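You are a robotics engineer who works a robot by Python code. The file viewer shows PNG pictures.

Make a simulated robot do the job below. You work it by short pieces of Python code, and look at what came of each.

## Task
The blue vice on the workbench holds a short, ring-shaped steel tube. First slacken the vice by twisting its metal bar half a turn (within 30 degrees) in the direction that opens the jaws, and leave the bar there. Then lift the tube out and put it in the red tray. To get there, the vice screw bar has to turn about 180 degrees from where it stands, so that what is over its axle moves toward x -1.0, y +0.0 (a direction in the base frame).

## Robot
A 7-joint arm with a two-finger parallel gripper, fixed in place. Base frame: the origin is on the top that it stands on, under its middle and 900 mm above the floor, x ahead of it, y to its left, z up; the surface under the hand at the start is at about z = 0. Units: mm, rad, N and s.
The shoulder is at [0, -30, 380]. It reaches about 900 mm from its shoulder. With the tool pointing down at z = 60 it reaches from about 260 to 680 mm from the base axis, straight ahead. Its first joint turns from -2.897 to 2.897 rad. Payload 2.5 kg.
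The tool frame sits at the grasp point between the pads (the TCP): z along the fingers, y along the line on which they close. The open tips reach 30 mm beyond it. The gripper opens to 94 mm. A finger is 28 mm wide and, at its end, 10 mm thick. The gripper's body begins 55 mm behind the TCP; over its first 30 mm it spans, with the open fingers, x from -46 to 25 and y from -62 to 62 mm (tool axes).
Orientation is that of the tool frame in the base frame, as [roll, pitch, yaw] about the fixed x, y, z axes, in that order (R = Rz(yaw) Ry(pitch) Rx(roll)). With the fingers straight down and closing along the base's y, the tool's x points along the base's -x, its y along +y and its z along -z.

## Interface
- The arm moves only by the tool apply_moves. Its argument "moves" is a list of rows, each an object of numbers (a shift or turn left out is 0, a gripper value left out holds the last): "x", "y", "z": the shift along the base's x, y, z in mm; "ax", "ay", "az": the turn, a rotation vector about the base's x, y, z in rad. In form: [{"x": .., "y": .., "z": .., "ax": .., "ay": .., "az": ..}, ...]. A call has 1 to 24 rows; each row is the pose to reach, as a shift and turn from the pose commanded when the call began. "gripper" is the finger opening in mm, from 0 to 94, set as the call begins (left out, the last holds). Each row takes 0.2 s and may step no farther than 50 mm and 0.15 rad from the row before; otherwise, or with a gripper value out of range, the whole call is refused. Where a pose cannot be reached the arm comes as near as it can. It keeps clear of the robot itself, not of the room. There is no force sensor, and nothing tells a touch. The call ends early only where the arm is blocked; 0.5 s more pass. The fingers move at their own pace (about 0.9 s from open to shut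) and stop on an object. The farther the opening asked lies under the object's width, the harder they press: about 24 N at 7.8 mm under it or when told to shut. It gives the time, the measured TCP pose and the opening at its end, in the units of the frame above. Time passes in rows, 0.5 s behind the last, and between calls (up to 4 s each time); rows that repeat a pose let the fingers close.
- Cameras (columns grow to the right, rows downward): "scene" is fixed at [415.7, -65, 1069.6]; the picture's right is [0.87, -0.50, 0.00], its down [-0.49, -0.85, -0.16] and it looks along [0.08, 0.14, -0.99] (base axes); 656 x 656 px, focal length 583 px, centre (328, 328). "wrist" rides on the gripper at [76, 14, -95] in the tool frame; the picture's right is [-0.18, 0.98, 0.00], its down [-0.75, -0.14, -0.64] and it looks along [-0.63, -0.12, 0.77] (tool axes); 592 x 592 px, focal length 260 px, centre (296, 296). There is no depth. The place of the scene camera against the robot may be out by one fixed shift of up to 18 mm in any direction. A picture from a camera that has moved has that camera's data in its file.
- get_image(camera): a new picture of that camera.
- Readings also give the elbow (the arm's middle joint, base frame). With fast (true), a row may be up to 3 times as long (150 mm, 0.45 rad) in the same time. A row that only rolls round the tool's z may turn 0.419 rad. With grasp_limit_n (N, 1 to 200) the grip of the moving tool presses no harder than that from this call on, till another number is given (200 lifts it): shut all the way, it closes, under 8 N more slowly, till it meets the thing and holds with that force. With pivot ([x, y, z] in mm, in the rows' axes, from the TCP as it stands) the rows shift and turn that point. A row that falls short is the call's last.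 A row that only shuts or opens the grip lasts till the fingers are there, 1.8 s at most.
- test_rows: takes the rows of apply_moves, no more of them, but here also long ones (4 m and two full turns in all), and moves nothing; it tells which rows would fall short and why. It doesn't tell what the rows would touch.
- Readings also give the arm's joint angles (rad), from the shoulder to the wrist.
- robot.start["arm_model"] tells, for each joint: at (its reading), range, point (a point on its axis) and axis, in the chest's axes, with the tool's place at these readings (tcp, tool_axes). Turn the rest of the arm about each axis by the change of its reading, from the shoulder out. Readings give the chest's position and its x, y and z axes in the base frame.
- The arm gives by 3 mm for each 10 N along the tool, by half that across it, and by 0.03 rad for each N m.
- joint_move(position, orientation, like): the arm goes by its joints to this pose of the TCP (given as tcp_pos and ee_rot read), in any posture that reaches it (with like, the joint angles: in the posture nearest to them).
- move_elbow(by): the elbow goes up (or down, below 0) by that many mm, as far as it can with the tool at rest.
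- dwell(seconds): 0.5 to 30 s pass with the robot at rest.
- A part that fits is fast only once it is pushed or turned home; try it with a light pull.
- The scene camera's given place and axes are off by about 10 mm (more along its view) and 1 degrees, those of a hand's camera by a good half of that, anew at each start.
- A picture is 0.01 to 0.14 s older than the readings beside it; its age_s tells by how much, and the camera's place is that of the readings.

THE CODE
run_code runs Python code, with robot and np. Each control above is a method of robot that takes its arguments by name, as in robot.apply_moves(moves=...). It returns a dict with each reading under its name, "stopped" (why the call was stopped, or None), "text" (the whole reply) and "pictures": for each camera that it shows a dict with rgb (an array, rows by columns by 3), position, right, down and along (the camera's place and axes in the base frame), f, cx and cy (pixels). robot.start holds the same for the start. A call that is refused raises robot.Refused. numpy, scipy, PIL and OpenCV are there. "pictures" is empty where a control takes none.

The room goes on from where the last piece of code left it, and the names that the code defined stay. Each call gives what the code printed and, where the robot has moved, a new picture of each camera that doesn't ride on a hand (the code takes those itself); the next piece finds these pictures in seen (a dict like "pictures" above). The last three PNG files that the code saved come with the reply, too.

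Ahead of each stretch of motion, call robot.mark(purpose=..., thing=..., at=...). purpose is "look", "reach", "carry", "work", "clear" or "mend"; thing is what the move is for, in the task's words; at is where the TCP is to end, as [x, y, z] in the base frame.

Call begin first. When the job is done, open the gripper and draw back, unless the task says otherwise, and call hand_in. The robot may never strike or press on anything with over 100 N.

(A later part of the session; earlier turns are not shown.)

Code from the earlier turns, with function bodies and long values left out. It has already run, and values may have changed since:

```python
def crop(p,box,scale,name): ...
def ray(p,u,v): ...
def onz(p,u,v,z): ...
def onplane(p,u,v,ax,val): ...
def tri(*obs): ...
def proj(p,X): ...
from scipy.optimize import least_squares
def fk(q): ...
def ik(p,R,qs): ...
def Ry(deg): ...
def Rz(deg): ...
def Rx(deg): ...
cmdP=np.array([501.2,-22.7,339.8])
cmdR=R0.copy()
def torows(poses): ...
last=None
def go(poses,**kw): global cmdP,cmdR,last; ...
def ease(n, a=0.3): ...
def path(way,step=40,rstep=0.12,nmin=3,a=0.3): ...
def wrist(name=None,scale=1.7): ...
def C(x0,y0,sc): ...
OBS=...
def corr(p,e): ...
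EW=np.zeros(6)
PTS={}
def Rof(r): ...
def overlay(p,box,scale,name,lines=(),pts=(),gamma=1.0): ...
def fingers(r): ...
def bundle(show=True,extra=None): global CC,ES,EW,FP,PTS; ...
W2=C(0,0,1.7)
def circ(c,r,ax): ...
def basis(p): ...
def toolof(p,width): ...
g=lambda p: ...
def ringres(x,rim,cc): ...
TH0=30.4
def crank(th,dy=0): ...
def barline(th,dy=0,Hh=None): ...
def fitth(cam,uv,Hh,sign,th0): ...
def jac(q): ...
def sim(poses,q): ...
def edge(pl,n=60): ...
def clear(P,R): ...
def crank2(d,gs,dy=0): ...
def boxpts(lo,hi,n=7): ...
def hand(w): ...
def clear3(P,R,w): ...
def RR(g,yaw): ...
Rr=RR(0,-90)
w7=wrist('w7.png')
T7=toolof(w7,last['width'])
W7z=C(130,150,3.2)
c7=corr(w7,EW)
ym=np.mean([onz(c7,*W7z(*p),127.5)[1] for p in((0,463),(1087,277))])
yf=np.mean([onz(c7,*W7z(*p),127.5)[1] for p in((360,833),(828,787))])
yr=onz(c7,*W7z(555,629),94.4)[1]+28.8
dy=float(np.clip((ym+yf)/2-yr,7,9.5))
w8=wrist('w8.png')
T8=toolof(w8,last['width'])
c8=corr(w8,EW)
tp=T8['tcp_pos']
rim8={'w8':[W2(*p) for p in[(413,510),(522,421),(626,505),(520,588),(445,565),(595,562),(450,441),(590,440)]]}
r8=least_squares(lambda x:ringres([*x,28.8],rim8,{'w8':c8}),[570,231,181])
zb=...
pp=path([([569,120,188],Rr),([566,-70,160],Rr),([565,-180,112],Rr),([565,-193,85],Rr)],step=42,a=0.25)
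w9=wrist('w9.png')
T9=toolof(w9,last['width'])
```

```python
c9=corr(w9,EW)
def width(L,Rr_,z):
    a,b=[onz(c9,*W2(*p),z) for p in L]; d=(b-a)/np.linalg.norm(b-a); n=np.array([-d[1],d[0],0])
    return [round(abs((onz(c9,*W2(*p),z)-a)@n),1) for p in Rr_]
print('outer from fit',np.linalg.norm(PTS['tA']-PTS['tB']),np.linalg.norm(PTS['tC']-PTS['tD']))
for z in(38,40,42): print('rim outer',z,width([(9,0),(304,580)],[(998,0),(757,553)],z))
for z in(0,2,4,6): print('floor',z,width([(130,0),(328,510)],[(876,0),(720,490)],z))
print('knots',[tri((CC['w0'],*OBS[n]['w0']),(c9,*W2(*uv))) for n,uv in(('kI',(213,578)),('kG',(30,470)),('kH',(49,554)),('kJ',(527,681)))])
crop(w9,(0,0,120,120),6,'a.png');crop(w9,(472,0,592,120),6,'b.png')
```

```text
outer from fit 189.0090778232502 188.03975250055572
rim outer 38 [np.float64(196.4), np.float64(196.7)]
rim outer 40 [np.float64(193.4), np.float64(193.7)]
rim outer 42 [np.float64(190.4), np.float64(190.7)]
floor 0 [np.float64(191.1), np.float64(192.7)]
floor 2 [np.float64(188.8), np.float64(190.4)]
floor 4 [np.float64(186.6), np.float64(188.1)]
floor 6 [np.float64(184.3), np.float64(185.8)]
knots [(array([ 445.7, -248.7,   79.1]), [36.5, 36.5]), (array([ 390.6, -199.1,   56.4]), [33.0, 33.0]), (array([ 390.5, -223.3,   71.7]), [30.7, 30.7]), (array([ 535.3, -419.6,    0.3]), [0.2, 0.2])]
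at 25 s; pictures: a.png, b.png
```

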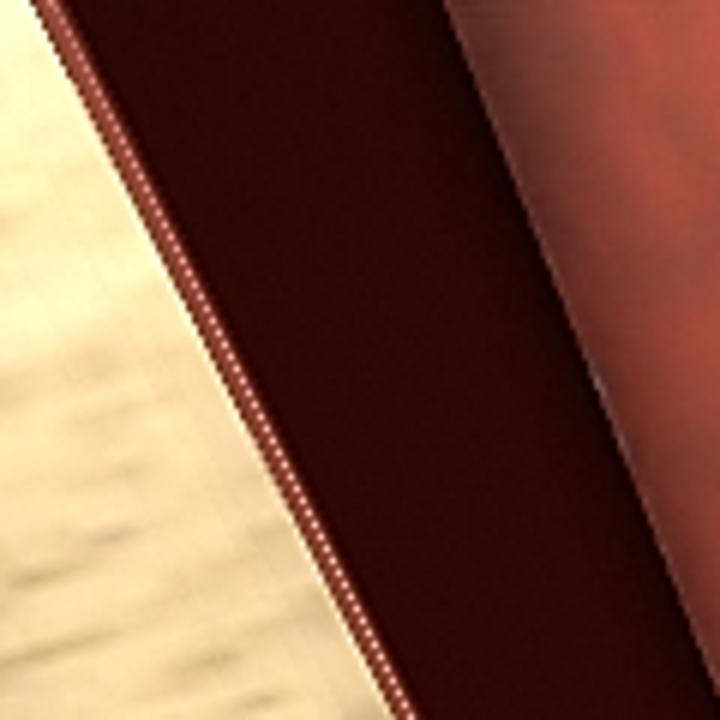

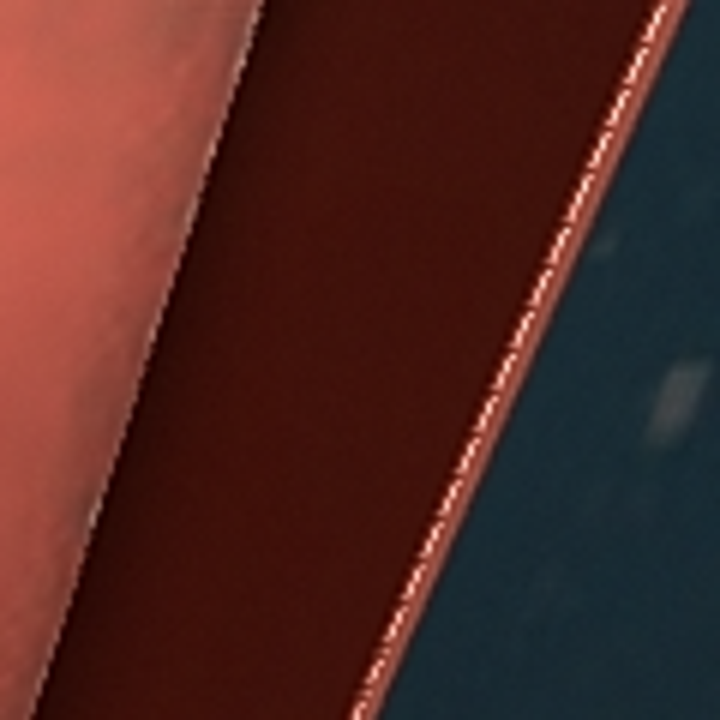

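```python
robot.mark(purpose='carry',thing='steel tube',at=[565,-193,37.3])
go([(np.array([565,-193,z]),Rr) for z in(76,62,50,43,39,37.3)])
w10=wrist('w10.png'); print(toolof(w10,last['width']))
```

```text
{'t': 26.3, 'tcp_pos': [564.5, -192.8, 38.7], 'ee_rot': [3.14, 0.0, 1.572], 'width': 57.5, 'joint angles': [0.105, 1.241, -0.314, 1.253, 0.463, 0.717, 1.002], 'elbow': [355.9, -78.7, 465.7], 'stopped': None}
{'tcp_pos': array([ 565.59, -192.1 ,   38.45]), 'ee_rot': array([3.14, 0.  , 1.57]), 'width': 57.5}
at 26 s; pictures: scene, w10.png
```

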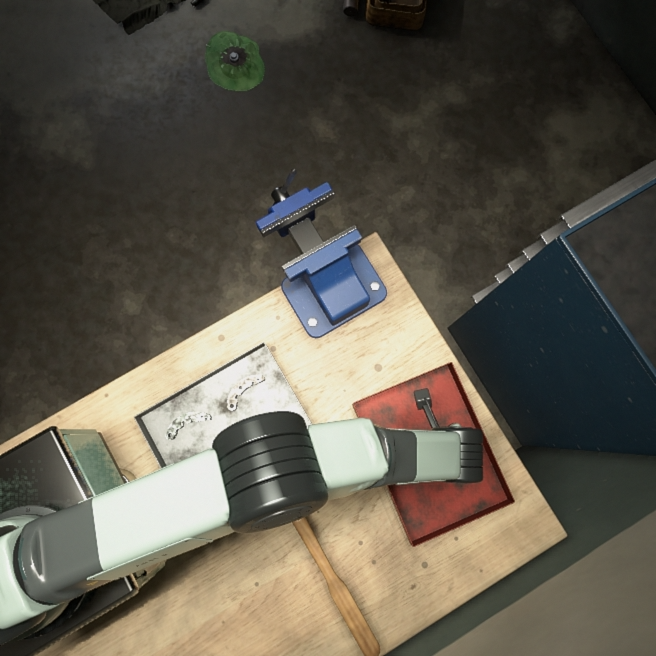

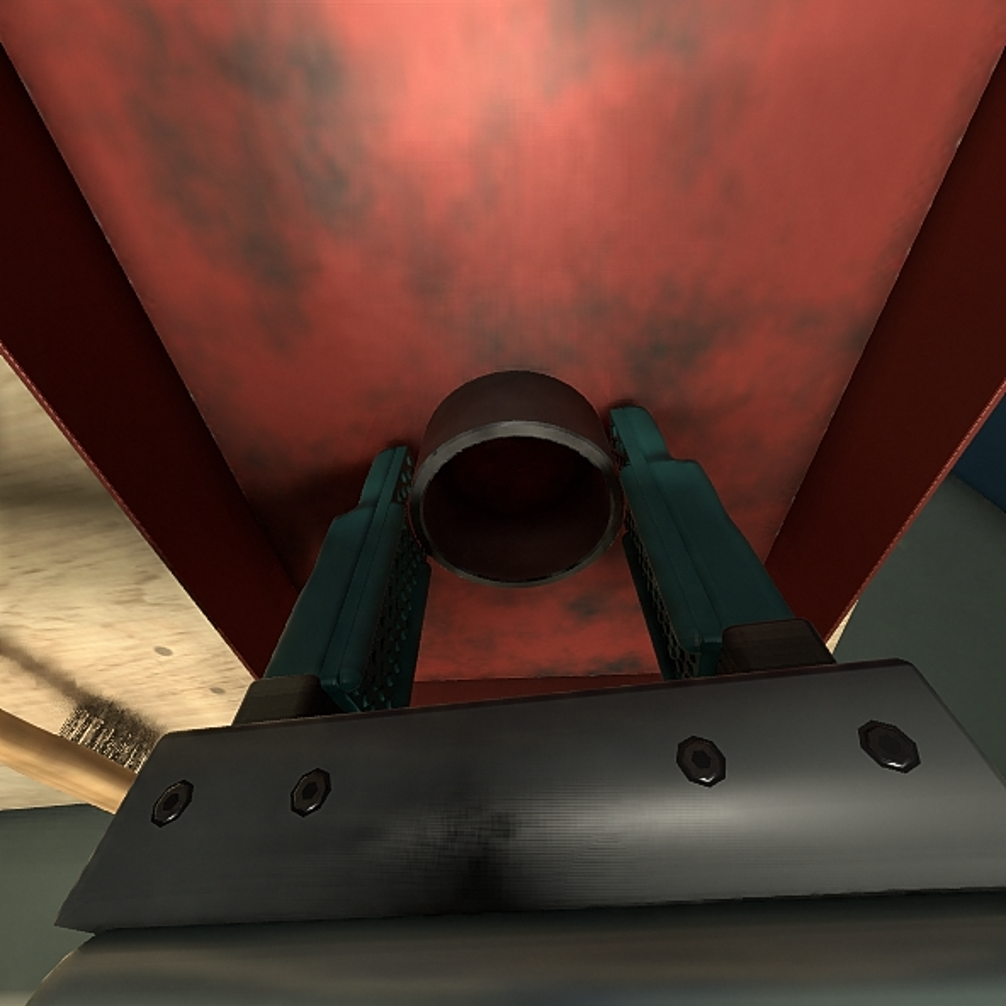

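```python
robot.mark(purpose='clear',thing='steel tube',at=[545,-165,210])
go([(cmdP,cmdR)],gripper=82)
go(path([([565,-193,100],Rr),([545,-165,210],Rr)],step=40,a=0.3))
w11=wrist('w11.png')
s11=robot.get_image(camera='scene')['pictures']['scene']
overlay(CC['s']|{'rgb':s11['rgb']},(230,150,400,300),5.5,'s11z.png',pts=[barline(TH0-185,2.5)[0]],gamma=0.7)
```

```text
{'t': 27.3, 'tcp_pos': [564.6, -192.8, 38.8], 'ee_rot': [3.14, 0.0, 1.572], 'width': 81.6, 'joint angles': [0.105, 1.241, -0.314, 1.251, 0.463, 0.717, 1.002], 'elbow': [355.9, -78.7, 465.7], 'stopped': None}
{'t': 29.1, 'tcp_pos': [544.8, -165.2, 211.9], 'ee_rot': [3.14, 0.0, 1.572], 'width': 81.6, 'joint angles': [-0.005, 0.855, -0.398, 1.477, 0.387, 0.887, 1.056], 'elbow': [298.5, -42.2, 596.5], 'stopped': None}
at 29 s; pictures: scene, w11.png, s11z.png
```

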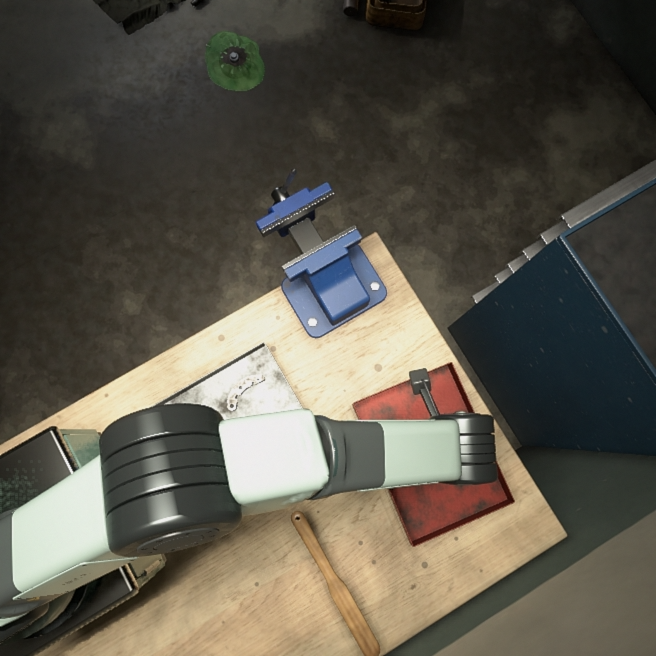

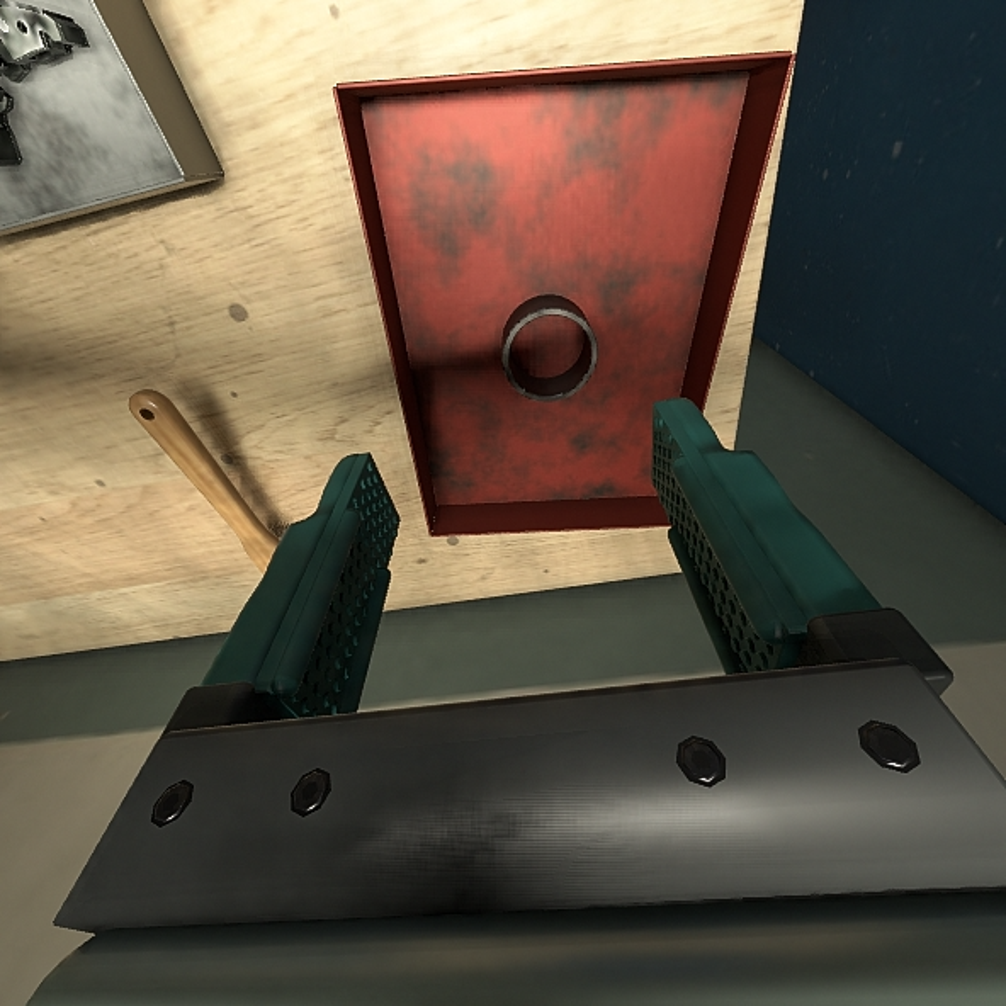

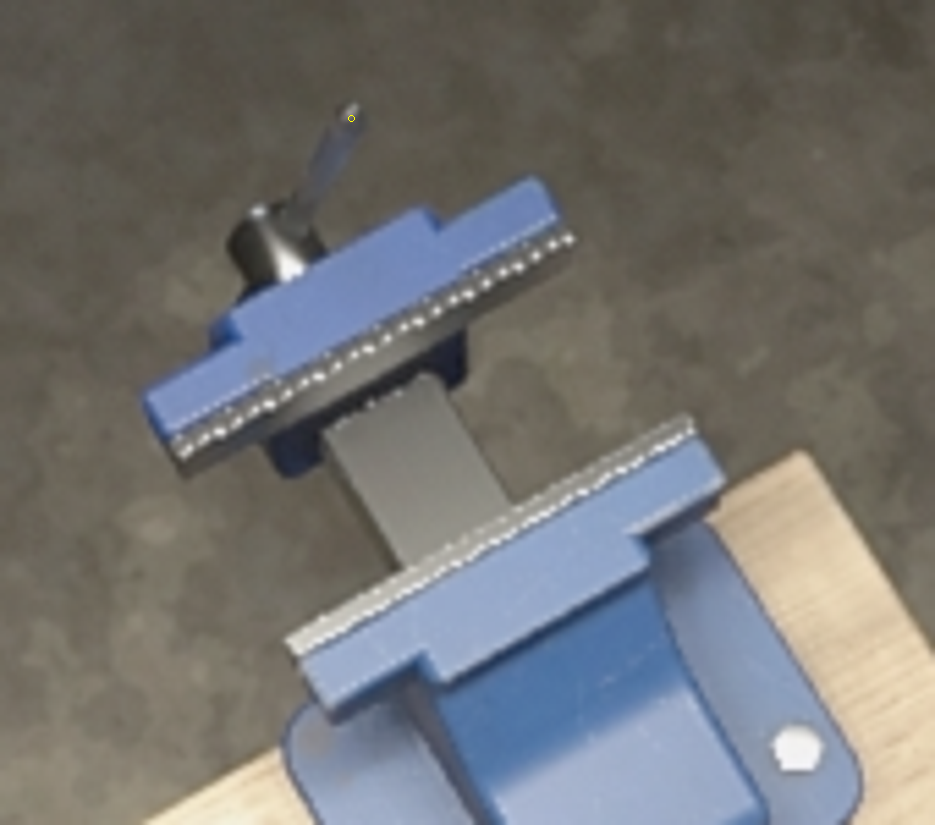

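Request:
hand_in()

```text
Handed in.
```

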